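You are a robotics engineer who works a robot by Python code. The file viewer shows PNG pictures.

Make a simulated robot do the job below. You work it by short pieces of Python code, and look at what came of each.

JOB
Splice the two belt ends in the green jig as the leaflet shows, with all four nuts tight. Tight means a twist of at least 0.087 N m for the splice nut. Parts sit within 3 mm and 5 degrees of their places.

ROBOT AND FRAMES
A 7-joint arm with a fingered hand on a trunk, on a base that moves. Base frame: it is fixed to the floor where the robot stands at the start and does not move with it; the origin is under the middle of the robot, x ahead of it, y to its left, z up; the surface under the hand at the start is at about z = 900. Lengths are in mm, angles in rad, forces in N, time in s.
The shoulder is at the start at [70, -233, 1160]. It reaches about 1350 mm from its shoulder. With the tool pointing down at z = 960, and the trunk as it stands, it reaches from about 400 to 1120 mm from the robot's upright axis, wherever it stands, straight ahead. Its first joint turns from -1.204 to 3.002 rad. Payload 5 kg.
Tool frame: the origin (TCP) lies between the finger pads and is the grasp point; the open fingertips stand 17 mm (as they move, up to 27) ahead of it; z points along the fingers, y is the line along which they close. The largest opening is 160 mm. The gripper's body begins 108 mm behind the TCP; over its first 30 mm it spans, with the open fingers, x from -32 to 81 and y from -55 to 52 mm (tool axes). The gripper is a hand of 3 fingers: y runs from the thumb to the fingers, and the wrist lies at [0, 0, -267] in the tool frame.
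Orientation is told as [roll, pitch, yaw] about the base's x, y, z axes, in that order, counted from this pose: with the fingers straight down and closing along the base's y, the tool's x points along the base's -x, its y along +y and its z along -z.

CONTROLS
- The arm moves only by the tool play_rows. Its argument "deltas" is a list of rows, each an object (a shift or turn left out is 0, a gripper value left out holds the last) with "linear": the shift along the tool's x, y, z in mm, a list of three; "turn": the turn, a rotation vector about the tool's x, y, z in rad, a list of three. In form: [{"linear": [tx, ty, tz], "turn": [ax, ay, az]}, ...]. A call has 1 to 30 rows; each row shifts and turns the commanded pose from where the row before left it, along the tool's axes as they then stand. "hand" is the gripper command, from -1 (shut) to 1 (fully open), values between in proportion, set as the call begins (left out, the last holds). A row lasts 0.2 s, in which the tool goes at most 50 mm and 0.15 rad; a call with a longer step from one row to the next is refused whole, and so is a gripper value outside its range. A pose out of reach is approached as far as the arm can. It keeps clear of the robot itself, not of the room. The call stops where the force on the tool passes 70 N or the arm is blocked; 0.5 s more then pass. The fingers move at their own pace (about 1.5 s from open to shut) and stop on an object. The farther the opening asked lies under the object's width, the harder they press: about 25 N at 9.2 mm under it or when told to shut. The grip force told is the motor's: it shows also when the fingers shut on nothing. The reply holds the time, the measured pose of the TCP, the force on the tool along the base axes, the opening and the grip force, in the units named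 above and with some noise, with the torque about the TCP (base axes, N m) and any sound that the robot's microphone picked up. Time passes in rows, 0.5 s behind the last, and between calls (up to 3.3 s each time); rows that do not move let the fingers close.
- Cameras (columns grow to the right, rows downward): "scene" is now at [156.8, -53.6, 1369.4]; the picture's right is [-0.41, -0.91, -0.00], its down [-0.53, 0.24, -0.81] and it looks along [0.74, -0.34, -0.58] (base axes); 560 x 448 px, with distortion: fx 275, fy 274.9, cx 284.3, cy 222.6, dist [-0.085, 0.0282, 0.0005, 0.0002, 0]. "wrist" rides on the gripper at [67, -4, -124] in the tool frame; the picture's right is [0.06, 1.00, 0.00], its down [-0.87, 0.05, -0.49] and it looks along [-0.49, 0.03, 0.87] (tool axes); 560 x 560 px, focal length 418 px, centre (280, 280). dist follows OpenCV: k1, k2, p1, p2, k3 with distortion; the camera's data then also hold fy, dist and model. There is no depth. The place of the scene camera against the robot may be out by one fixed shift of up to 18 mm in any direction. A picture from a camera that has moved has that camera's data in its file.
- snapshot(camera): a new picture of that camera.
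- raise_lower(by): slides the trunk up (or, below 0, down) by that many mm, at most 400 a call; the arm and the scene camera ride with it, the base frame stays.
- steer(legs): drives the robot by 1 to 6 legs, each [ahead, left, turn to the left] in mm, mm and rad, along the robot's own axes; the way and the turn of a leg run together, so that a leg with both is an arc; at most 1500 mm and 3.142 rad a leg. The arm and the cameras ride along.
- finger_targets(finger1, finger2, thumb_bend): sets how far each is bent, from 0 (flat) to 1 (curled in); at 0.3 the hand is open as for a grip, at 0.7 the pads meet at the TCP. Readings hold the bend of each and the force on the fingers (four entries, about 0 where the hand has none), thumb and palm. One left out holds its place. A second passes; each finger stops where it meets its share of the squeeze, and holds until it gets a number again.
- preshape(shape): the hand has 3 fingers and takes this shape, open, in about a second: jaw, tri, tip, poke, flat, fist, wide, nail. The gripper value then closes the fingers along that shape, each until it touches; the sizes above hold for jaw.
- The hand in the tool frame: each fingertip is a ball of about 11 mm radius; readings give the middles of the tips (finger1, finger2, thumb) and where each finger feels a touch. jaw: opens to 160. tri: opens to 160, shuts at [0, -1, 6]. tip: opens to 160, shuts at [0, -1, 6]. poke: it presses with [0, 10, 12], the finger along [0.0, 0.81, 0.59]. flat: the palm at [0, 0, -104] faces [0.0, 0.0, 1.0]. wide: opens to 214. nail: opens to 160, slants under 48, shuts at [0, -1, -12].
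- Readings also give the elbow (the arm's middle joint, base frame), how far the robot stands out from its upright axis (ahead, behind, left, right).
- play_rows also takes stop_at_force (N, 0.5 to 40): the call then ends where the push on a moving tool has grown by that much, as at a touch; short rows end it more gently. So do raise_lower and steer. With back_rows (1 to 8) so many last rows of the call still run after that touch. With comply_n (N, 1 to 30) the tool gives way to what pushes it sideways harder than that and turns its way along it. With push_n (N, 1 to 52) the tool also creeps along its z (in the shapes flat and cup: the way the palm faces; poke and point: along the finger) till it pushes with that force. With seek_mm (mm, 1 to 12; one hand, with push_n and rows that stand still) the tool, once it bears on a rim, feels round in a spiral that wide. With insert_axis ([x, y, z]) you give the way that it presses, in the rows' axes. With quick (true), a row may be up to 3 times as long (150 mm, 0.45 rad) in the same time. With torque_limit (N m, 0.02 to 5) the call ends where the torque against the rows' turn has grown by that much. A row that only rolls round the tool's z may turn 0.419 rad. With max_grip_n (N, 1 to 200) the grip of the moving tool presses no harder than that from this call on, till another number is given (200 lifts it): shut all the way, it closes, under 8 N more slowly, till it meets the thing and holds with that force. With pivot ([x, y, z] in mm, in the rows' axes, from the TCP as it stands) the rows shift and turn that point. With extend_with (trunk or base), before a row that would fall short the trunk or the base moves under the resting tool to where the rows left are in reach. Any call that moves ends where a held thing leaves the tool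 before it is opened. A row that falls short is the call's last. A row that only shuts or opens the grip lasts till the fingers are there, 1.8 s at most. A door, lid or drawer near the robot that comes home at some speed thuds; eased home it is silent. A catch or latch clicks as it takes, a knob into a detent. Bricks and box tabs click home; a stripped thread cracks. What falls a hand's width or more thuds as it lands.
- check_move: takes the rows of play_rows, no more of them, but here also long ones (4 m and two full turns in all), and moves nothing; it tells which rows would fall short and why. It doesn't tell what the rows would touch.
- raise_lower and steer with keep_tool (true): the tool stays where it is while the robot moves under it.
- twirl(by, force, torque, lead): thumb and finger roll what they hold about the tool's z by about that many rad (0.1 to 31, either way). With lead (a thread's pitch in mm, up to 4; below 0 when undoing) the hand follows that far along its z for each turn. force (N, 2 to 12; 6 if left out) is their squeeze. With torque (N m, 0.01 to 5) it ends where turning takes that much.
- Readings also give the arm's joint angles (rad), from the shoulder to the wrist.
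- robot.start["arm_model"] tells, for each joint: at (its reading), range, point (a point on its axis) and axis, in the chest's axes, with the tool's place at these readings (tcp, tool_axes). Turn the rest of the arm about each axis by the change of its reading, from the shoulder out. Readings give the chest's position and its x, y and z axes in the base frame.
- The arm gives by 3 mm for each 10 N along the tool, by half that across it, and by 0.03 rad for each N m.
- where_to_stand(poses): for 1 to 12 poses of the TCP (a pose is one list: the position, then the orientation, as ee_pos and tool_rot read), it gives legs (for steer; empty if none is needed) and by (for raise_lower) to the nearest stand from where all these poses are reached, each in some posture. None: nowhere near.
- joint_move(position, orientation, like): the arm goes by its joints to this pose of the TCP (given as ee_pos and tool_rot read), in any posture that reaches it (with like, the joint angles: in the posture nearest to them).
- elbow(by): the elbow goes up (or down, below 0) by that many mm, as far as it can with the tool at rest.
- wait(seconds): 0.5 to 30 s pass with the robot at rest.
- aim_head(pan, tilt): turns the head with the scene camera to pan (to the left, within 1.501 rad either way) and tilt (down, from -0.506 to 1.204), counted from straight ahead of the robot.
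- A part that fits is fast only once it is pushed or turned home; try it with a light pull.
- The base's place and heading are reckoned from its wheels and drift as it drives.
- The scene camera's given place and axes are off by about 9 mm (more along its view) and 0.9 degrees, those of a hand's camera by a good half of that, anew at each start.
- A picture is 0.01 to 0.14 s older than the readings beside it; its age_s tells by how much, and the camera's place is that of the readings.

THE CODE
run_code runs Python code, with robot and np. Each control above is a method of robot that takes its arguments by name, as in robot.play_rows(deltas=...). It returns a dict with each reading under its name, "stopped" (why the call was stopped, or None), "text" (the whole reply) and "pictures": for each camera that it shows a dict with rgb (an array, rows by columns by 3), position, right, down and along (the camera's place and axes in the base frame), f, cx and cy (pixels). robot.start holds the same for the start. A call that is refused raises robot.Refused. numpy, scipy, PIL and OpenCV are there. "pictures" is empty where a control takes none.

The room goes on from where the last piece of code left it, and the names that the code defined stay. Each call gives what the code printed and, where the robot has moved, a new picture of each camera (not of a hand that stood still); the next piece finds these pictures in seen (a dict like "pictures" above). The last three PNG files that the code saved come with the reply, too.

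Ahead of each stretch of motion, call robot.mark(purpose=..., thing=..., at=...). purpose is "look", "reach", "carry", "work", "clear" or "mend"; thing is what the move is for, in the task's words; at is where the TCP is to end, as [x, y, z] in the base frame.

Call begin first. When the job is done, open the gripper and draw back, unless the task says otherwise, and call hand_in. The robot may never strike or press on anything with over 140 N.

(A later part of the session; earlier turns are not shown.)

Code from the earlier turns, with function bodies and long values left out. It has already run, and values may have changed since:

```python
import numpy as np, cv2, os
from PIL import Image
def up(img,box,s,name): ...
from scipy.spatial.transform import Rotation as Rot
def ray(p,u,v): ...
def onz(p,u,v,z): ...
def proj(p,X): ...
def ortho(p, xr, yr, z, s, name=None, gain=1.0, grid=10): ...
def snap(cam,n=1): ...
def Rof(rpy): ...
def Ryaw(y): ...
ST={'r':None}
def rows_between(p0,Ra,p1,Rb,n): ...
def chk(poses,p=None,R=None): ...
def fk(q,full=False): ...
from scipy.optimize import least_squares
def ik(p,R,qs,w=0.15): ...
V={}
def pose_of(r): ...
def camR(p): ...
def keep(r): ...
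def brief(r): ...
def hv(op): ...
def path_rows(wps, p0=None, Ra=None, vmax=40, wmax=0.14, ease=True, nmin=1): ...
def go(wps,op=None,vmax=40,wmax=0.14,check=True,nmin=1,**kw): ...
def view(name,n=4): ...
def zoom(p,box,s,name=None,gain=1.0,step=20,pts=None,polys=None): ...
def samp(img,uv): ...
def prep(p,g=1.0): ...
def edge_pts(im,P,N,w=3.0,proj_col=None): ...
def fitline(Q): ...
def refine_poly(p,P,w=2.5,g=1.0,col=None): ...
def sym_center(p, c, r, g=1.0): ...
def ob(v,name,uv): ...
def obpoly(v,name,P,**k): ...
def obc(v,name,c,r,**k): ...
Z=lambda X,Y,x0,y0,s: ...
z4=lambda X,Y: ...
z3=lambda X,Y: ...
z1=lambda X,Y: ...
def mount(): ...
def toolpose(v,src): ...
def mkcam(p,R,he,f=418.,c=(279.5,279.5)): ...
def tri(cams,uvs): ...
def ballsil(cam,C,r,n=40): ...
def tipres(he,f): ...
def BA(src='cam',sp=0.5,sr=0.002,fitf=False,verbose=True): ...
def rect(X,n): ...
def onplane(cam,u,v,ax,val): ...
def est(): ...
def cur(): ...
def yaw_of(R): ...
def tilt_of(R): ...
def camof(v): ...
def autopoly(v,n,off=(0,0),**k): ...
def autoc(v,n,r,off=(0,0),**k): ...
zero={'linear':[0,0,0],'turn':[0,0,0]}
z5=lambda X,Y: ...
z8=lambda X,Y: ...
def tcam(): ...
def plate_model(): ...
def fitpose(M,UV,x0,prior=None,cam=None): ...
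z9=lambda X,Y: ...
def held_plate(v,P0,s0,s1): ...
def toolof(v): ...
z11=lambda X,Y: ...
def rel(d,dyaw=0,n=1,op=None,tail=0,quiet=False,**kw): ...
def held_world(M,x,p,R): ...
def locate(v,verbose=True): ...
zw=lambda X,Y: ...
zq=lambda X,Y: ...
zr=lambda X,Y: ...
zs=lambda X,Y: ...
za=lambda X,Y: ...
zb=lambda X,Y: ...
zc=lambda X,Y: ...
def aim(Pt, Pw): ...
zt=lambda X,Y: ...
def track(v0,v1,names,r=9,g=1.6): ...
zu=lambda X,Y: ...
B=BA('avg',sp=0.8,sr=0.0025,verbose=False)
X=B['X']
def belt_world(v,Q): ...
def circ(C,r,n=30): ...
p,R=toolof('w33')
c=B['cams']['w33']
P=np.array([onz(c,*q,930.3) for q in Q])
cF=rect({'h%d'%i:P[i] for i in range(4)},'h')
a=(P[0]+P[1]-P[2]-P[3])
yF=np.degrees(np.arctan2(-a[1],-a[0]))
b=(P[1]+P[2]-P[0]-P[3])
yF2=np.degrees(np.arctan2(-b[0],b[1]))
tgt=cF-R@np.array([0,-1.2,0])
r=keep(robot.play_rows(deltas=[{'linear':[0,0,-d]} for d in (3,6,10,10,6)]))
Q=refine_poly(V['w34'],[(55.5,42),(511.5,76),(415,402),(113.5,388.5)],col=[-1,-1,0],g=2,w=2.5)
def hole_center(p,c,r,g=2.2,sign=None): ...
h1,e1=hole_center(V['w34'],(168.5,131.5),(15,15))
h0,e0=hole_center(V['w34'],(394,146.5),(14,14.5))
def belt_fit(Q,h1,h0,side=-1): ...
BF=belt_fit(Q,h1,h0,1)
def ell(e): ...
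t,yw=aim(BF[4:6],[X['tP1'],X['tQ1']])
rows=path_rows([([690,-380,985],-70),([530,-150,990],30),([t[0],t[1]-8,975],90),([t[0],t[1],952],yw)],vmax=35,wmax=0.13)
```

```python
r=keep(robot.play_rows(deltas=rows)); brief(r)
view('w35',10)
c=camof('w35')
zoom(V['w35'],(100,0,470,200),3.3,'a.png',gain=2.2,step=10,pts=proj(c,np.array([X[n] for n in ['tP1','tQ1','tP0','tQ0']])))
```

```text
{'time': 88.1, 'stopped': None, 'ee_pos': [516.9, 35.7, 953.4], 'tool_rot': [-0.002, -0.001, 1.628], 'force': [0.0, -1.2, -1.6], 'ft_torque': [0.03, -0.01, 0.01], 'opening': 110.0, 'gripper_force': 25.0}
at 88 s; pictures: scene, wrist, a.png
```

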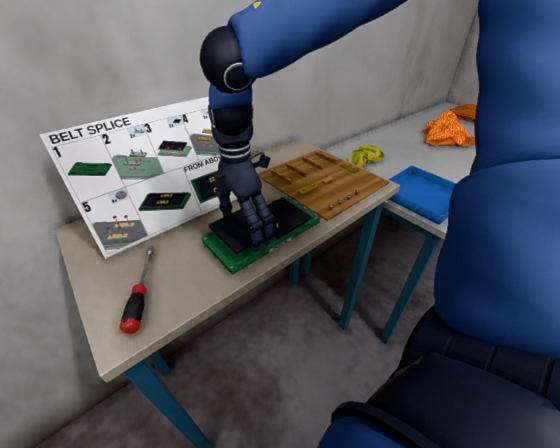

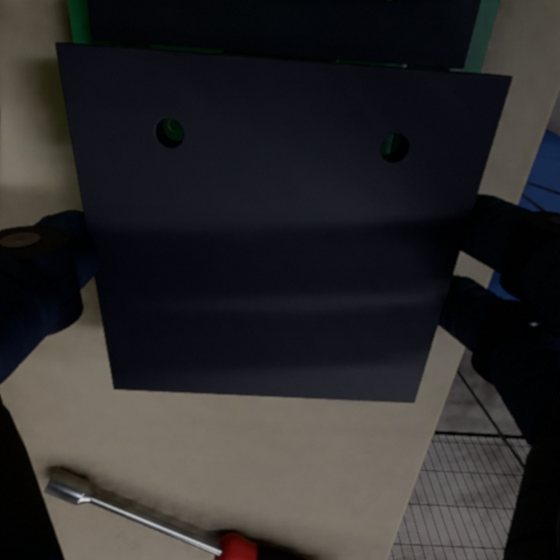

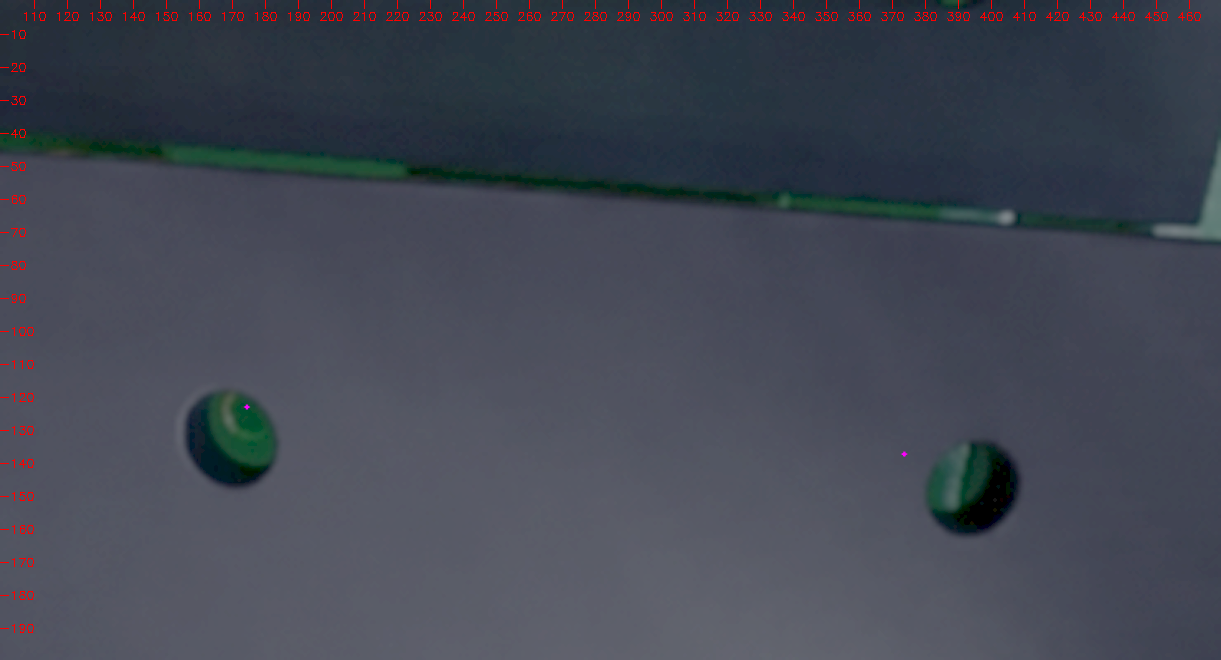

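```python
view('w35',25)
c=camof('w35')
Jp=proj(c,np.array([X['J%d'%i] for i in range(4)]))
a=zoom(V['w35'],(148,110,192,154),12,None,gain=2.6,step=5,polys=[proj(c,circ(X['tP1'],2.2)),proj(c,circ(X['tP1']-[0,0,0.8],3))]); b=zoom(V['w35'],(360,120,414,164),12,None,gain=2.6,step=5,polys=[proj(c,circ(X['tQ1'],2.2))])
Image.fromarray(np.hstack([a,b])).save('a.png')
pl=[proj(c,np.array([X[n+'%d'%i] for i in range(4)])) for n in 'PQJ']
zoom(V['w35'],(50,0,250,80),6,'b.png',gain=2.6,step=10,polys=pl)
zoom(V['w35'],(320,0,520,90),6,'c.png',gain=2.6,step=10,polys=pl)
print(est()[0],ST['r']['ee_pos'])
```

```text
[517.75241007  36.38280452 954.0856619 ] [516.9, 35.7, 953.4]
at 88 s; pictures: a.png, b.png, c.png
```

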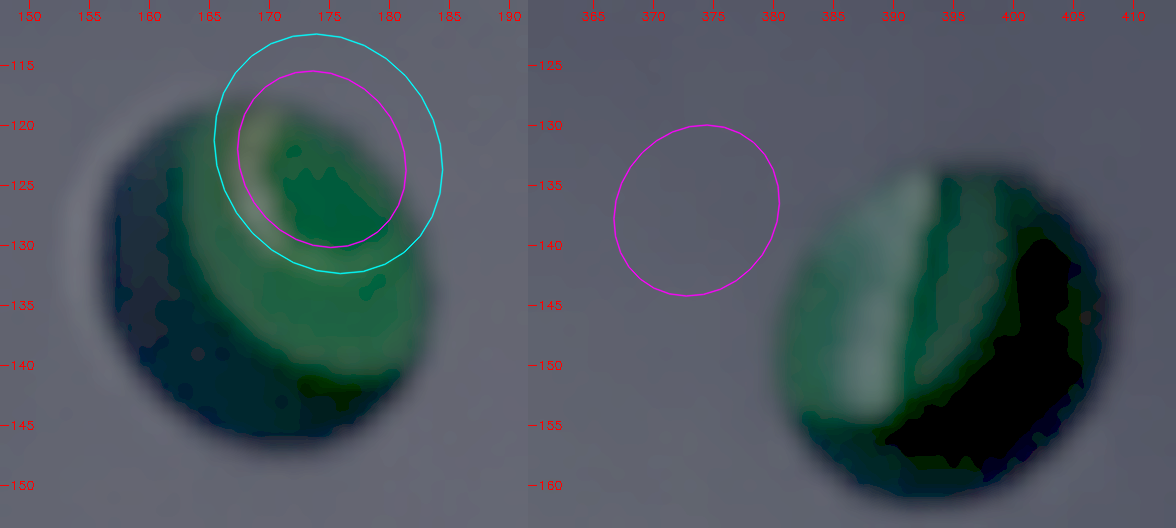

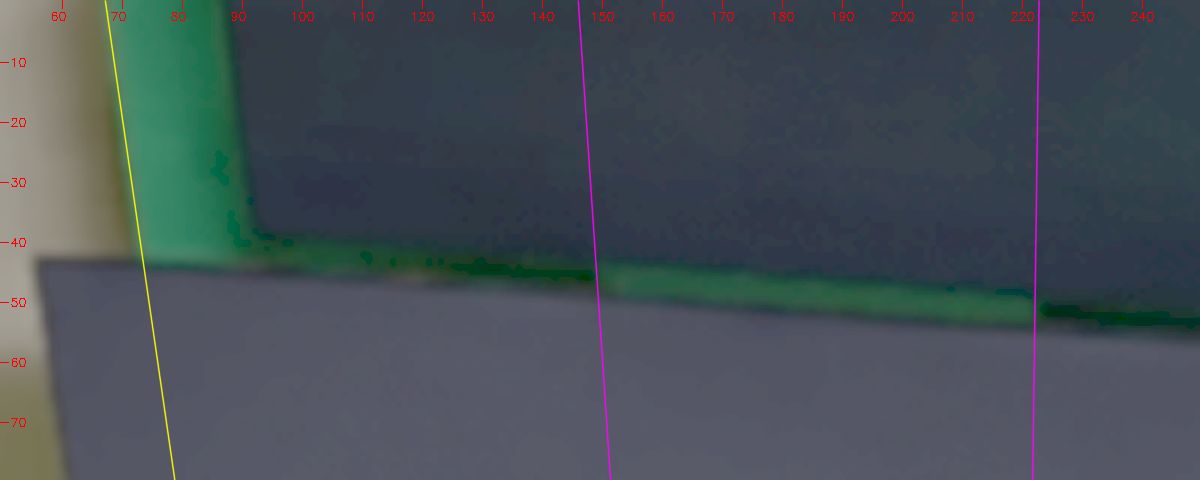

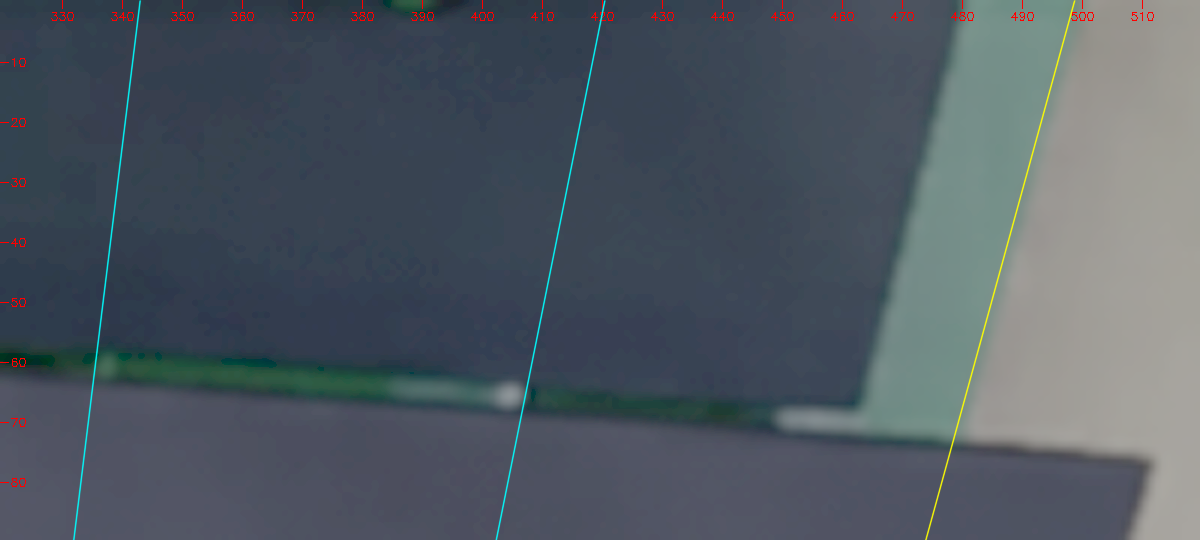

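```python
Q=refine_poly(V['w35'],Q,col=None,g=2,w=2)
h1,e1=hole_center(V['w35'],(169.5,132.3),(14,14.5)); h0,e0=hole_center(V['w35'],(394,147.3),(14,14.5)); print(h1,h0)
BF=belt_fit(Q,h1,h0,1)
ob('w35','tP1',(175.4,122.6)); p,R=locate('w35'); Hw=BF@R.T+p; print(X['tP1']-Hw[4],X['tQ1']-Hw[5])
d=(X['tP1']-Hw[4]+X['tQ1']-Hw[5])/2
rel([d[0],d[1],948.2-p[2]],-0.1,n=2)
view('w36',25)
c=camof('w36')
a=zoom(V['w36'],(148,110,192,154),12,None,gain=2.6,step=5,polys=[proj(c,circ(X['tP1'],2.2))]); b=zoom(V['w36'],(365,120,414,164),12,None,gain=2.6,step=5,polys=[proj(c,circ(X['tQ1'],2.2))])
Image.fromarray(np.hstack([a,b])).save('a.png')
pl=[proj(c,np.array([X[n+'%d'%i] for i in range(4)])) for n in 'PQJ']
zoom(V['w36'],(40,0,250,80),6,'b.png',gain=2.6,step=10,polys=pl)
zoom(V['w36'],(320,0,530,90),6,'c.png',gain=2.6,step=10,polys=pl)
p,R=est(); Hw=BF@R.T+p; print(p,yaw_of(R),X['tP1']-Hw[4],X['tQ1']-Hw[5])
```

```text
[169.50213623 132.36805725] [394.15606689 147.57582092]
[-0.38 -2.73  0.82] [ 0.13  0.17 -0.  ] [119.24 120.    20.26  64.16] [ 0.5  0.   0.5  0.  -0.1 -0.3 -0.1  0.3 -0.4  0.1 -0.4 -0.1 -0. ]
locate w35 [0.31 0.09 0.08] [-0.     -0.      0.0001] res {'tP1': [-0.0, 0.0]} 
 tool [518.06  36.47 954.17] 93.27 [-0.0025 -0.0019]
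[  1.74901657   0.04607255 -16.29815133] [  2.335593     0.2823374  -15.97949784]
{'time': 88.7, 'stopped': None, 'ee_pos': [521.6, 36.4, 946.7], 'tool_rot': [-0.002, -0.003, 1.627], 'force': [0.0, -0.2, -1.2], 'ft_torque': [0.0, 0.01, -0.01], 'opening': 110.0, 'gripper_force': 24.6}
[521.4024906   36.77301241 947.10198474] 93.12458598713012 [-1.49876089 -0.15983154 -9.17390441] [-0.90288453 -0.08819445 -8.87418548]
at 89 s; pictures: scene, wrist, a.png, b.png, c.png
```

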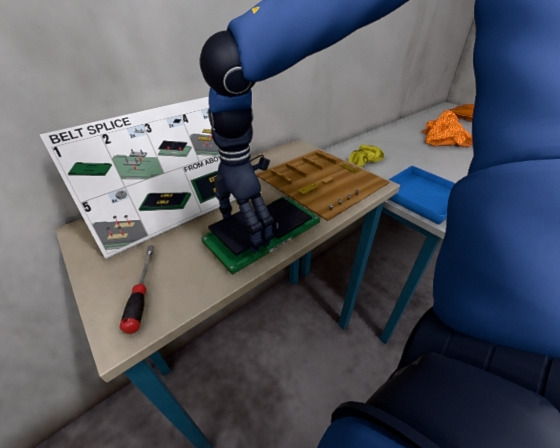

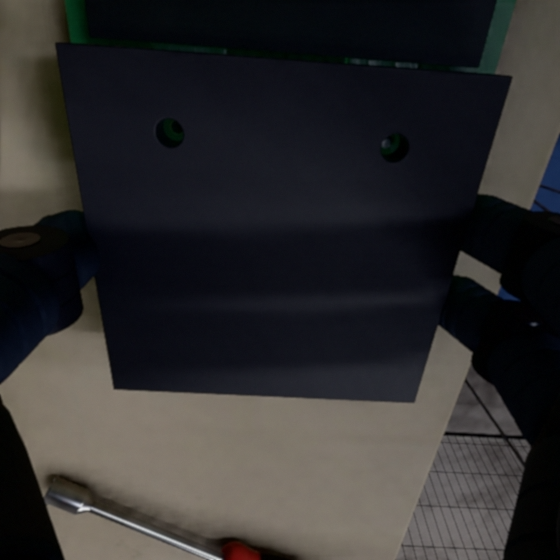

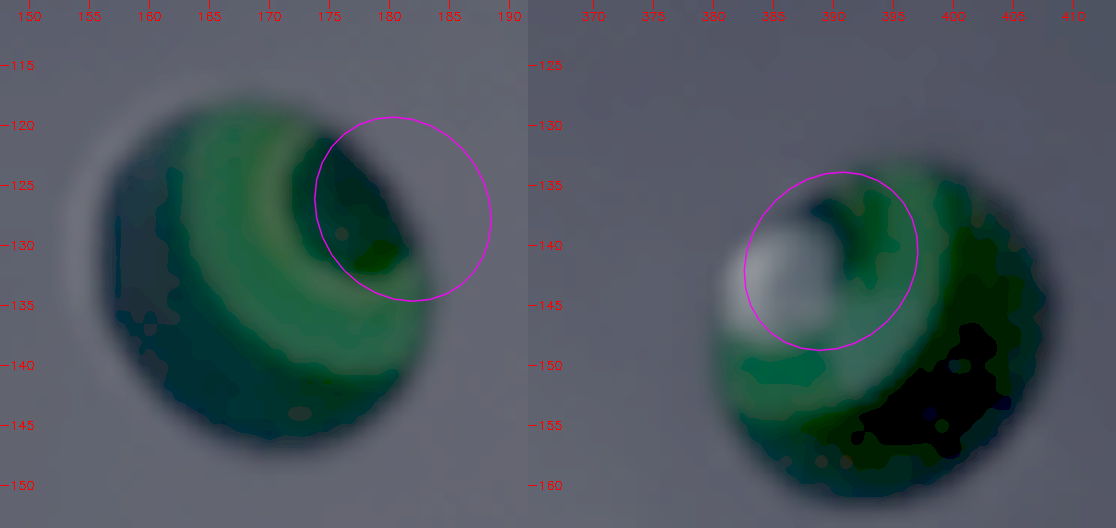

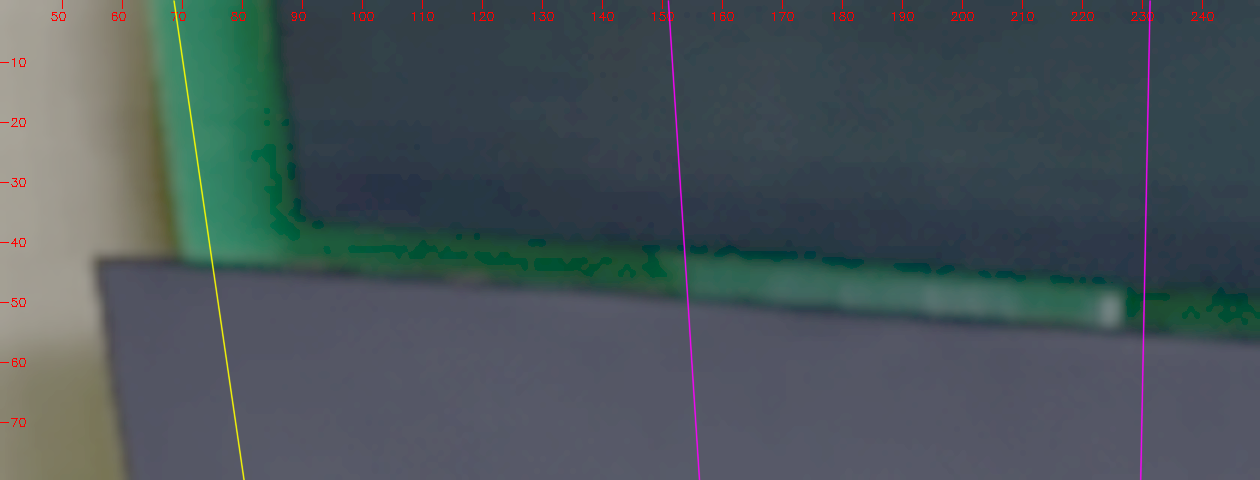

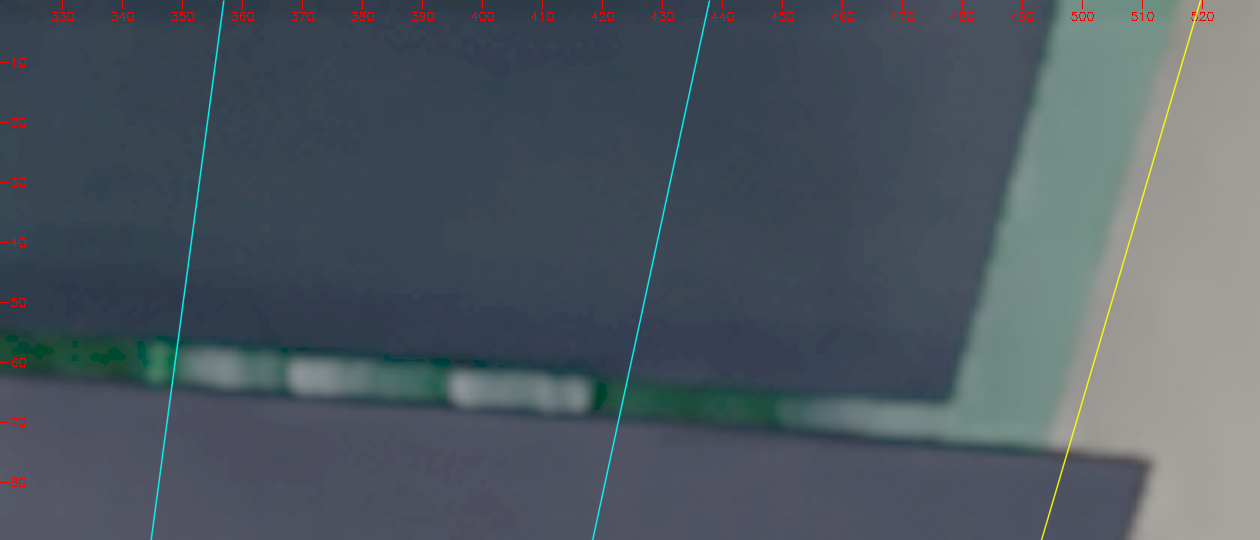

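```python
p,R=est()
rows=[{'linear':(R.T@np.array([0,-0.15,-0.8])).tolist()}]+[{'linear':(R.T@np.array([0,0,-d])).tolist()} for d in (1,1.2,1.5,2,3,3,2,1.5,1.5,1.5,1.5)]
r=keep(robot.play_rows(deltas=rows,stop_at_force=4)); print(r['text'])
view('w37',6); zoom(V['w37'],(100,0,470,200),3.3,'a.png',gain=2.2,step=10)
```

```text
time: 91.3
ee_pos: [520.4, 35.5, 931.8]
tool_rot: [0.0, -0.003, 1.627]
force: [-0.7, -0.2, 0.0]
ft_torque: [0.0, 0.11, 0.01]
opening: 110.0
gripper_force: 25.3
shape: nail
bend: [0.43, 0.43, 0.42]
finger forces: [13.3, 13.5, 0.1, 0.0, 25.7, 0.0]
fingertips: [[15.1, 65.1, 5.4], [-14.6, 65.2, 6.0], [-0.8, -71.4, 5.4]]
touch: [[14.9, 57.5, 7.1], [-14.8, 57.2, 7.6], [-0.8, -63.9, 3.2]]
joint angles: [-0.6, 2.386, 0.593, 2.288, -0.995, 0.356, -0.325]
elbow: [277.4, -264.7, 1491.7]
joints allow a turn about the tool's z of: [3.316, -2.618]
trunk travel left (down, up): [-550.0, 390.0]
robot x, y, heading: [-61.3, 343.5, -0.001]
stands out: [675.0, 280.0, 280.0, 707.0]
chest position: [-53.8, 335.6, 1161.0]
chest axes: [[1.0, 0.0016, -0.0033], [-0.0016, 1.0, 0.0044], [0.0033, -0.0044, 1.0]]
head pan, tilt: [-0.681, 0.682]
stopped in row 10: the force on the tool changed by as much as was asked; the commanded pose now lies on the row's line, as far along as the tool got
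at 91 s; pictures: scene, wrist, a.png
```

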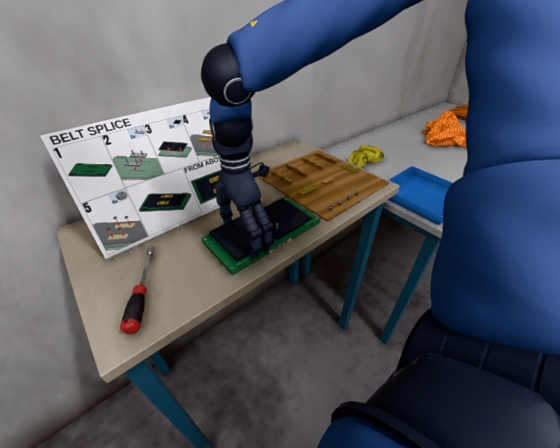

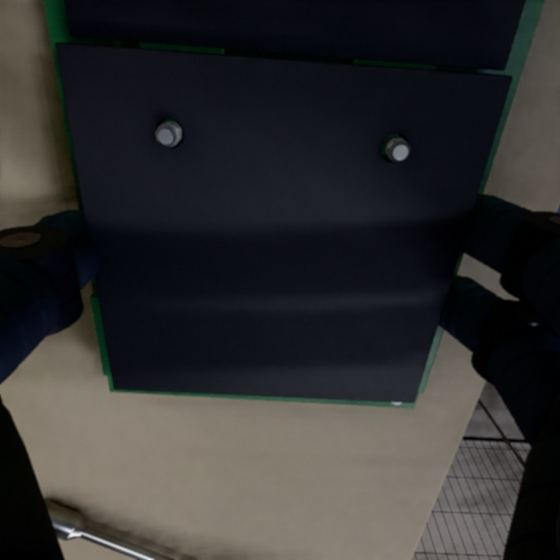

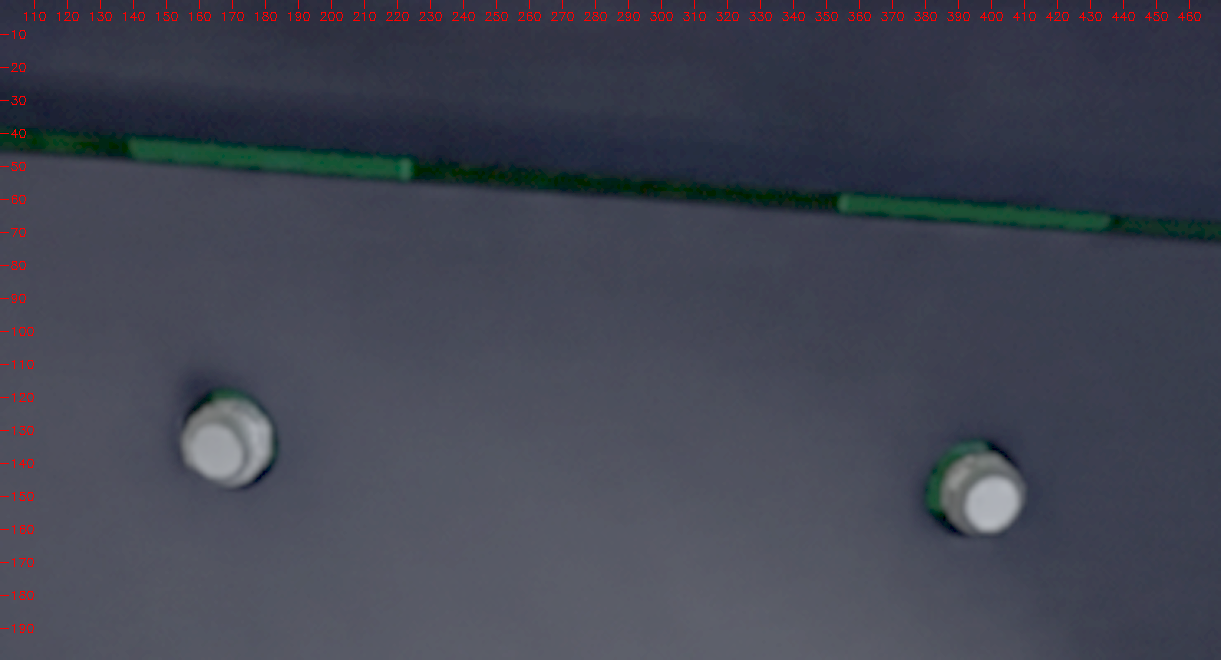

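```python
robot.mark(purpose='clear',thing='second belt end',at=[520,30,985])
r=keep(robot.play_rows(deltas=[zero,zero,{'linear':[0,0,-4]},{'linear':[2,0,-14]},{'linear':[8,0,-22]},{'linear':[14,0,-12]}],hand=hv(128))); print(r['text'])
view('w38',10)
c=camof('w38')
zoom(V['w38'],(60,0,500,480),2.2,'a.png',gain=2,pts=proj(c,np.array([X[n] for n in ['tP1','tQ1','j2','j3','tP0','tQ0']])))
```

```text
time: 93.8
ee_pos: [522.3, 13.3, 982.3]
tool_rot: [-0.003, -0.004, 1.627]
force: [0.2, 0.1, 0.0]
ft_torque: [-0.02, 0.02, -0.01]
opening: 127.5
gripper_force: 0.1
shape: nail
bend: [0.38, 0.38, 0.38]
finger forces: [0.0, 0.0, 0.1, 0.0, 0.1, 0.0]
fingertips: [[14.8, 74.5, 5.6], [-15.4, 74.4, 6.5], [0.1, -75.4, 5.2]]
joint angles: [-0.529, 2.325, 0.634, 2.258, -1.107, 0.445, -0.4]
elbow: [242.7, -284.2, 1490.8]
joints allow a turn about the tool's z of: [3.316, -2.618]
trunk travel left (down, up): [-550.0, 390.0]
robot x, y, heading: [-61.3, 343.5, -0.001]
stands out: [677.0, 280.0, 280.0, 731.0]
chest position: [-54.3, 334.8, 1161.0]
chest axes: [[1.0, 0.0018, -0.0032], [-0.0018, 1.0, 0.0051], [0.0032, -0.0051, 1.0]]
head pan, tilt: [-0.681, 0.682]
at 94 s; pictures: scene, wrist, a.png
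```

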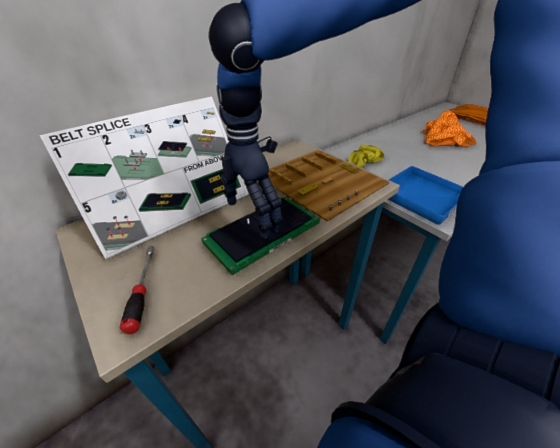

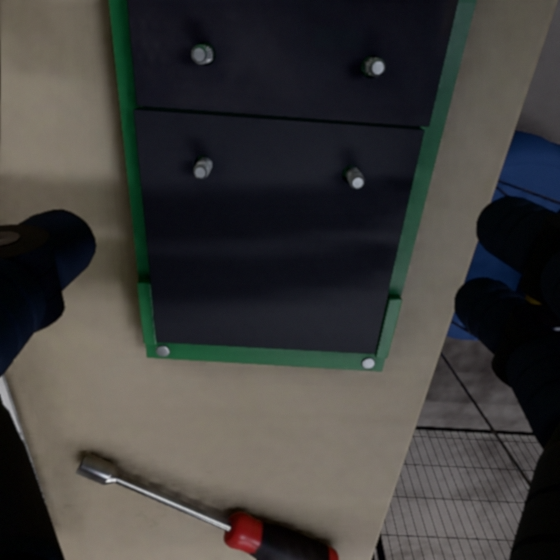

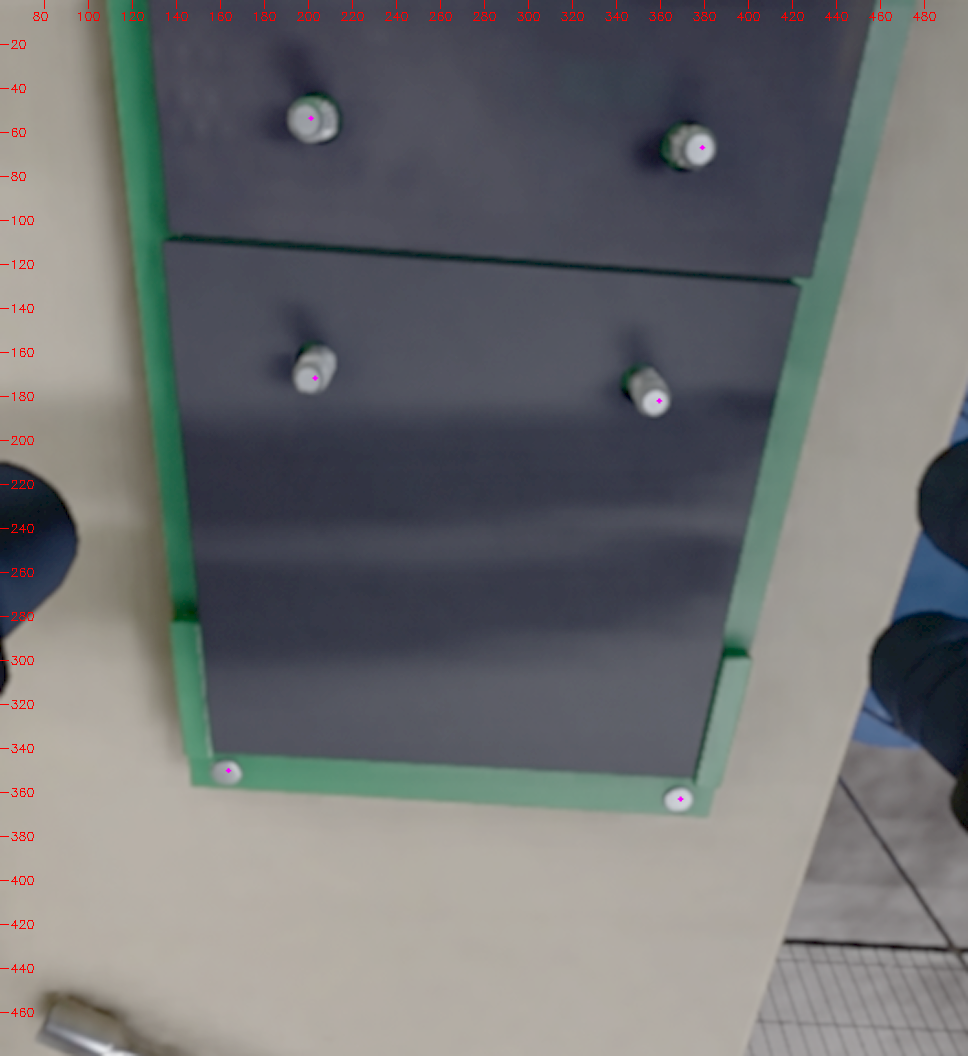

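```python
for n,q,rad in [('tP0',(306,120),6),('tQ0',(699,149),6),('tP1',(308,379),5),('tQ1',(655,402),5),('j2',(678,799),7)]: obc('w38',n,zu(*q),rad)
ob('w38','j3',zu(227,772)); ob('w38','J3',zu(191,786)); ob('w38','J2',zu(709,817))
B=BA('avg',sp=0.8,sr=0.0025,verbose=False); X=B['X']
for n in ['tP0','tP1','tQ0','tQ1']: print(n,X[n].round(2))
Q=refine_poly(V['w38'],[zu(164,240),zu(801,285),zu(694,777),zu(213,753)],g=2,w=1.2)
def belt_world(v,Q):
    c=B['cams'][v]; M=np.array([[59.62,-60,0],[59.62,60,0],[-59.62,60,0],[-59.62,-60,0]])
    p,R=toolof(v)
    def f(x): return (proj(c,(M@Rot.from_rotvec(x[3:]).as_matrix().T+x[:3])@R.T+p)-Q).ravel()
    s=least_squares(f,[0,0,60,0,0,0]); x=s.x; P=(M@Rot.from_rotvec(x[3:]).as_matrix().T+x[:3])@R.T+p
    print(P.round(1),s.fun.round(1)); return P
PF=belt_world('w38',Q)
c=B['cams']['w38']; c2=B['cams']['w32']
Q32=refine_poly(V['w32'],[zu(162,115),zu(829,163),zu(709,704),zu(214,680)],col=[0,-1,0],g=2,w=2); PE=belt_world('w32',Q32)
a=zoom(V['w38'],(110,85,170,135),10,None,gain=2.6,step=10); b=zoom(V['w38'],(395,100,455,150),10,None,gain=2.6,step=10)
Image.fromarray(np.hstack([a,b])).save('a.png')
S3=snap('scene',10); zoom(S3,(195,185,335,280),8,'c.png',gain=2,step=10)
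```

```text
w38 tP0 [198.8  54.2] [-0. -0.]
w38 tQ0 [377.9  67.2] [ 0.4 -0.2]
w38 tP1 [199.7 172. ] [-0.1  0. ]
w38 tQ1 [357.4 182.2] [-0.1 -0.2]
w38 j2 [368.3 363.3] [0.4 0.4]
avg cost 96.4 he [-4.73 -2.09  1.01] [0.0067 0.0037 0.0008] sd [0.42 0.36 0.85] [0.0013 0.0014 0.0015] f 418.0
tP0 [558.74 -42.31 937.29]
tP1 [ 5.5689e+02 -4.6000e-01  9.3734e+02]
tQ0 [495.15 -45.76 937.33]
tQ1 [493.39  -3.86 937.32]
[[587.3 -18.9 922.4]
 [467.5 -25.2 922.8]
 [461.2  93.8 922.7]
 [581.  100.2 922.3]] [-0.  -0.1 -0.   0.  -0.2  0.   0.2  0.1]
[[ 591.8 -139.6  924.8]
 [ 472.  -145.3  924.2]
 [ 466.3  -26.2  922.5]
 [ 586.2  -20.5  923.1]] [-0.2 -0.2 -0.2  0.5  0.8 -0.2 -0.2 -0.2]
at 94 s; pictures: a.png, c.png
```

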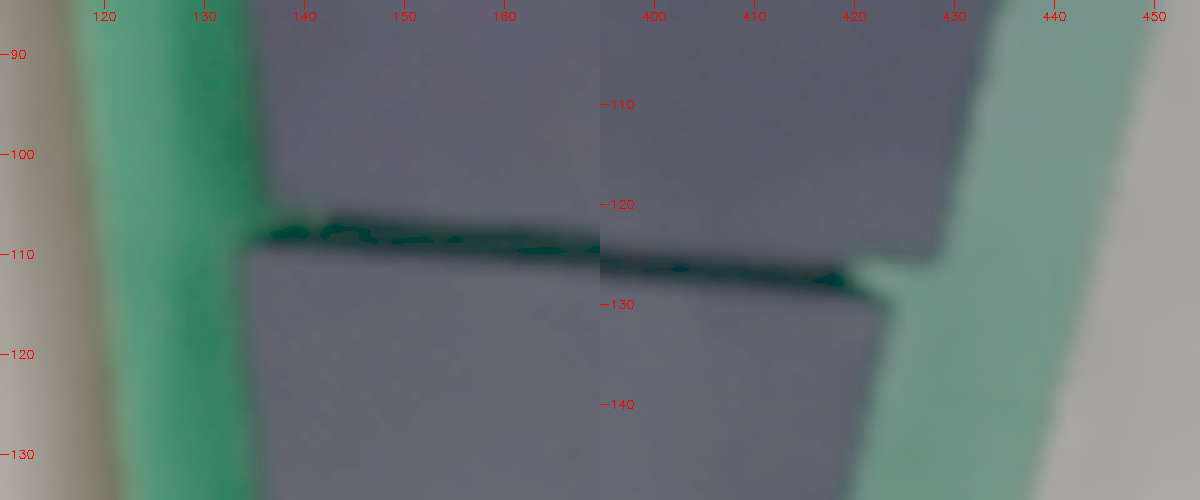

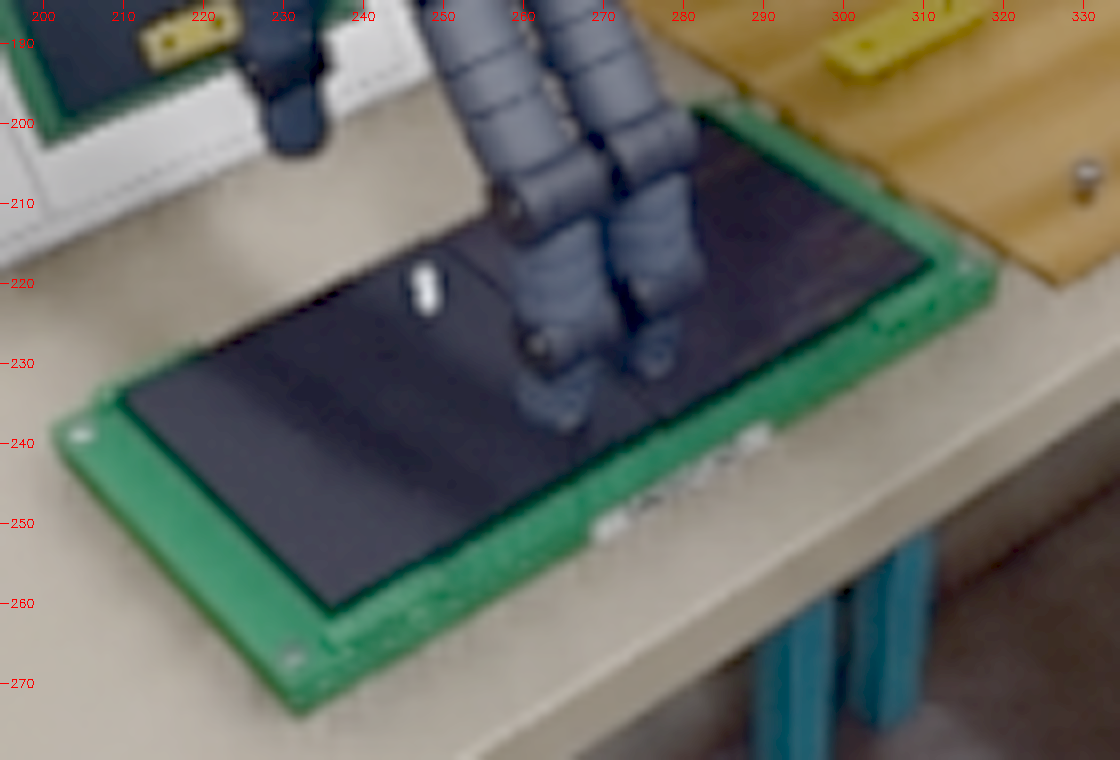

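```python
cY=rect(X,'Y')
robot.mark(purpose='reach',thing='first top plate',at=[591,-241,909])
go([([575,-190,975],92.6),([cY[0]-1.5,cY[1],948],92.4)],op=36)
view('w39',10); print(ST['r']['fingertips'])
c=camof('w39')
zoom(V['w39'],(140,80,420,360),4,'a.png',gain=1.3,polys=[proj(c,np.array([X['Y%d'%i] for i in range(4)]))])
```

```text
Y [ 591.35 -240.51  916.69] L 70.3 W 24.7 yaw 93.00
{'time': 95.9, 'stopped': None, 'ee_pos': [588.8, -241.9, 949.4], 'tool_rot': [0.0, 0.003, 1.61], 'force': [-0.4, 0.0, 0.1], 'ft_torque': [0.0, 0.01, 0.0], 'opening': 42.5, 'gripper_force': 0.0}
[[14.6, 27.6, -12.5], [-14.2, 28.2, -10.8], [-0.4, -34.7, -10.7]]
at 96 s; pictures: scene, wrist, a.png
```

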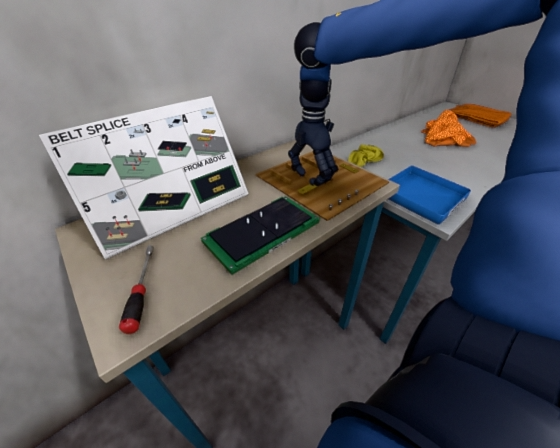

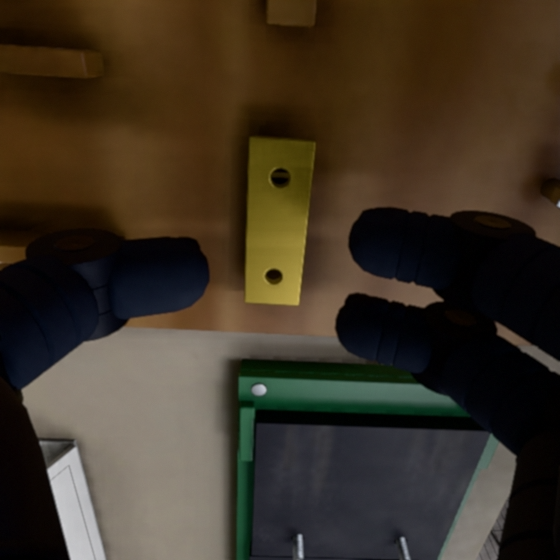

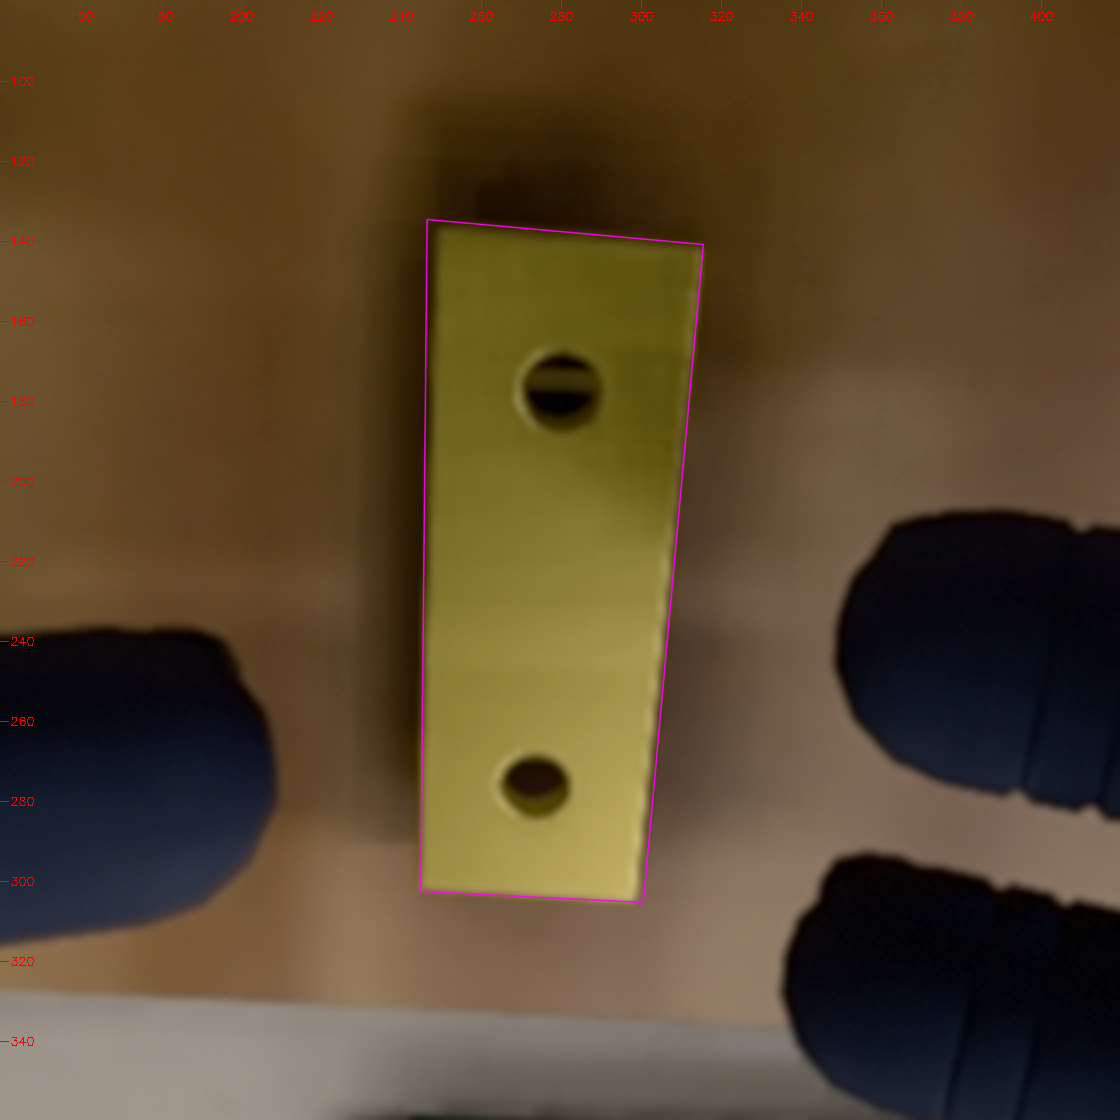

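```python
c=camof('w39'); p,R=toolpose(V['w39'],'avg')
zoom(V['w39'],(0,20,160,300),4,'a.png',gain=2.2,step=10)
for uv in [(85,50),(85,77),(26,247),(10,247)]: print(uv,onz(c,*uv,922.3).round(1))
c25=B['cams']['w25']
for uv in [(102,124),(104,143),(132,279),(134,291)]: print(uv,onz(c25,*uv,922.3).round(1))
Q=refine_poly(V['w39'],[(248.5,136.5),(315.5,141.5),(299.5,305.5),(245,302)],col=[0.3,1,-0.5],w=2)
P=np.array([onz(c,*q,916.4) for q in Q]); cY=rect({'h%d'%i:P[i] for i in range(4)},'h'); print(p,yaw_of(R),R.T@(cY-p))
```

```text
(85, 50) [ 657.4 -296.7  922.3]
(85, 77) [ 658.3 -288.9  922.3]
(26, 247) [ 688.6 -225.3  922.3]
(10, 247) [ 694.8 -224.7  922.3]
(102, 124) [ 756.  -291.2  922.3]
(104, 143) [ 756.4 -284.   922.3]
(132, 279) [ 752.9 -222.2  922.3]
(134, 291) [ 752.7 -215.6  922.3]
h [ 591.39 -240.26  916.4 ] L 70.1 W 24.1 yaw 92.12
[ 589.29869487 -241.85545949  949.59603938] 92.15962329959778 [-1.63366869 -2.15341853 33.19009559]
at 96 s; pictures: a.png
```

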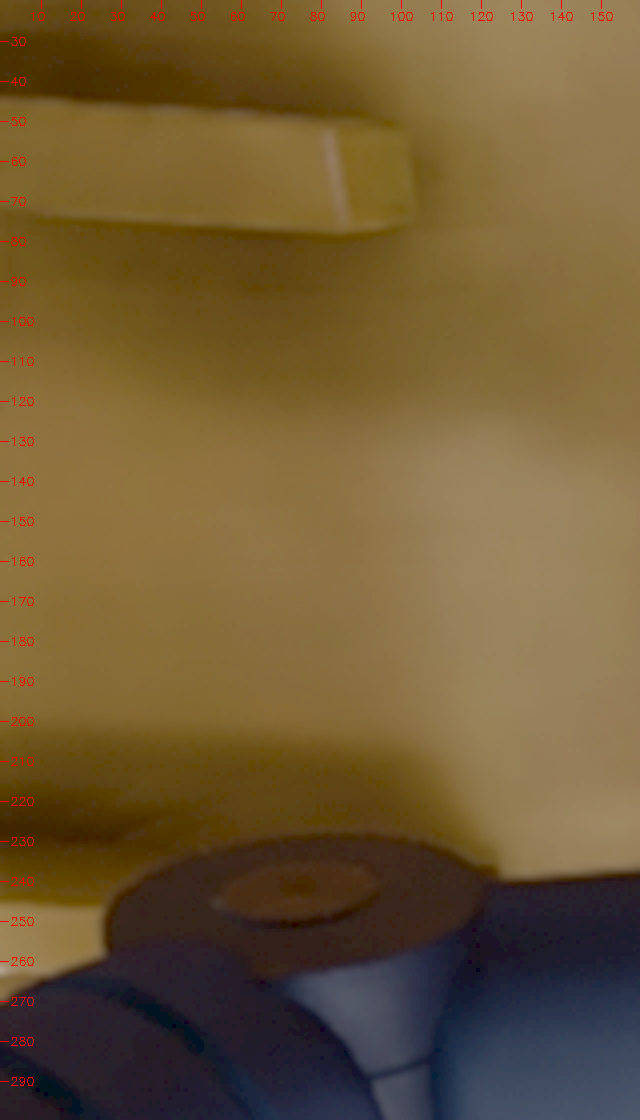

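```python
tgt=cY-R@np.array([0,-1.5,0]); tgt[2]=909.2
rel(tgt-p,0,n=4,op=33,stop_at_force=5)
r=keep(robot.play_rows(deltas=[zero]*2,hand=-1,max_grip_n=20)); print(r['text'])
view('w40',8); zoom(V['w40'],(180,130,400,420),3.5,'a.png',gain=1.5)
```

```text
{'time': 97.9, 'stopped': None, 'ee_pos': [587.7, -241.4, 907.9], 'tool_rot': [0.0, 0.005, 1.61], 'force': [-0.5, -0.1, -0.4], 'ft_torque': [0.01, 0.03, -0.03], 'opening': 32.9, 'gripper_force': 0.0}
time: 99.6
ee_pos: [588.4, -240.9, 911.5]
tool_rot: [-0.002, 0.005, 1.61]
force: [-1.6, 0.2, 5.2]
mean force: [-0.22, -0.06, 1.72]
ft_torque: [0.01, -0.04, 0.0]
opening: 16.5
gripper_force: 4.8
shape: nail
bend: [0.72, 0.72, 0.56]
finger forces: [4.1, 3.4, 0.1, 0.0, 11.1, 0.0]
fingertips: [[15.0, 17.5, -12.5], [-15.9, 18.3, -12.3], [0.3, -20.6, -14.1]]
touch: [[15.8, 9.8, -6.3], [-15.1, 10.2, -7.0], [1.5, -13.9, -5.5]]
joint angles: [-0.513, 2.128, 0.332, 1.899, -1.176, 0.361, -0.972]
elbow: [194.2, -363.0, 1408.8]
joints allow a turn about the tool's z of: [4.014, -2.094]
trunk travel left (down, up): [-550.0, 390.0]
robot x, y, heading: [-61.3, 343.5, -0.001]
stands out: [734.0, 280.0, 280.0, 811.0]
chest position: [-54.7, 332.9, 1159.2]
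chest axes: [[1.0, 0.0016, -0.0027], [-0.0016, 1.0, 0.0053], [0.0027, -0.0053, 1.0]]
head pan, tilt: [-0.681, 0.682]
at 100 s; pictures: scene, wrist, a.png
```

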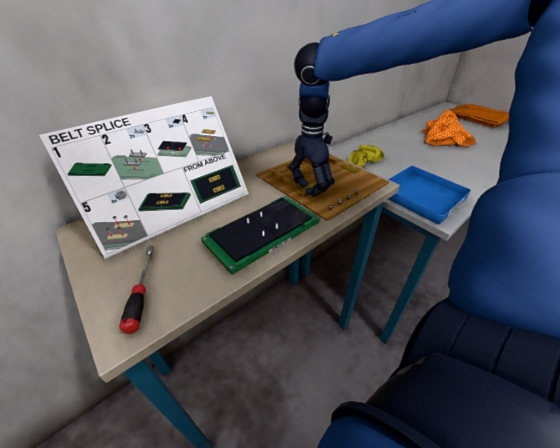

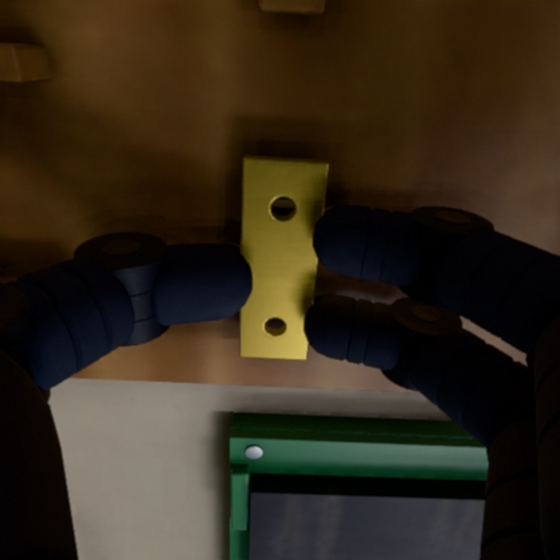

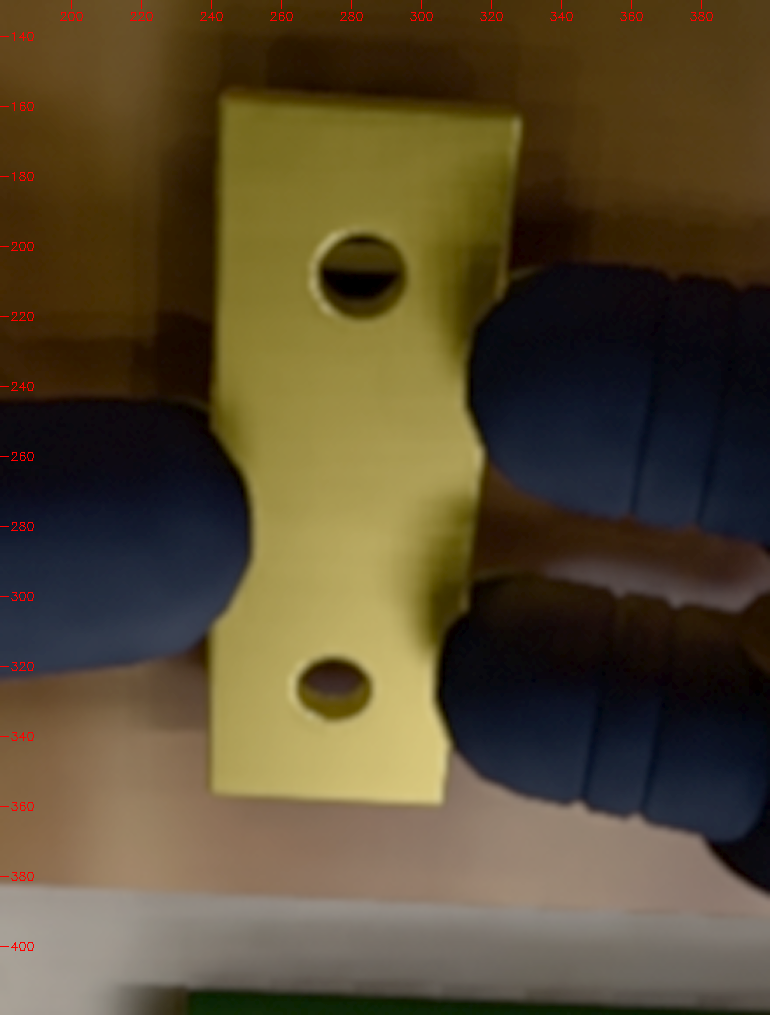

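```python
robot.mark(purpose='carry',thing='first top plate',at=[556,-21,924])
r=keep(robot.play_rows(deltas=[{'linear':[0,0,-d]} for d in (1.5,2,2.5,3,4,5,5,4)])); print(r['text'])
view('w41',8); zoom(V['w41'],(180,130,400,420),3.5,'a.png',gain=1.5)
```

```text
time: 101.7
ee_pos: [589.6, -240.8, 935.8]
tool_rot: [0.0, 0.005, 1.61]
force: [0.1, 1.1, 0.0]
ft_torque: [-0.01, 0.0, 0.0]
opening: 13.9
gripper_force: 15.1
shape: nail
bend: [0.72, 0.72, 0.56]
finger forces: [5.2, 5.5, 0.0, 0.0, 14.2, 0.0]
fingertips: [[14.5, 17.6, -11.3], [-15.3, 16.7, -10.5], [0.1, -20.8, -11.9]]
touch: [[16.0, 10.0, -1.7], [-14.7, 10.7, -2.5], [-0.6, -13.9, -4.9]]
joint angles: [-0.476, 2.142, 0.33, 1.894, -1.203, 0.394, -0.979]
elbow: [188.9, -359.7, 1421.3]
joints allow a turn about the tool's z of: [4.014, -2.094]
trunk travel left (down, up): [-550.0, 390.0]
robot x, y, heading: [-61.3, 343.5, -0.001]
stands out: [734.0, 280.0, 280.0, 807.0]
chest position: [-54.3, 332.6, 1159.1]
chest axes: [[1.0, 0.0017, -0.0031], [-0.0016, 1.0, 0.0056], [0.0032, -0.0056, 1.0]]
head pan, tilt: [-0.681, 0.682]
at 102 s; pictures: scene, wrist, a.png
```

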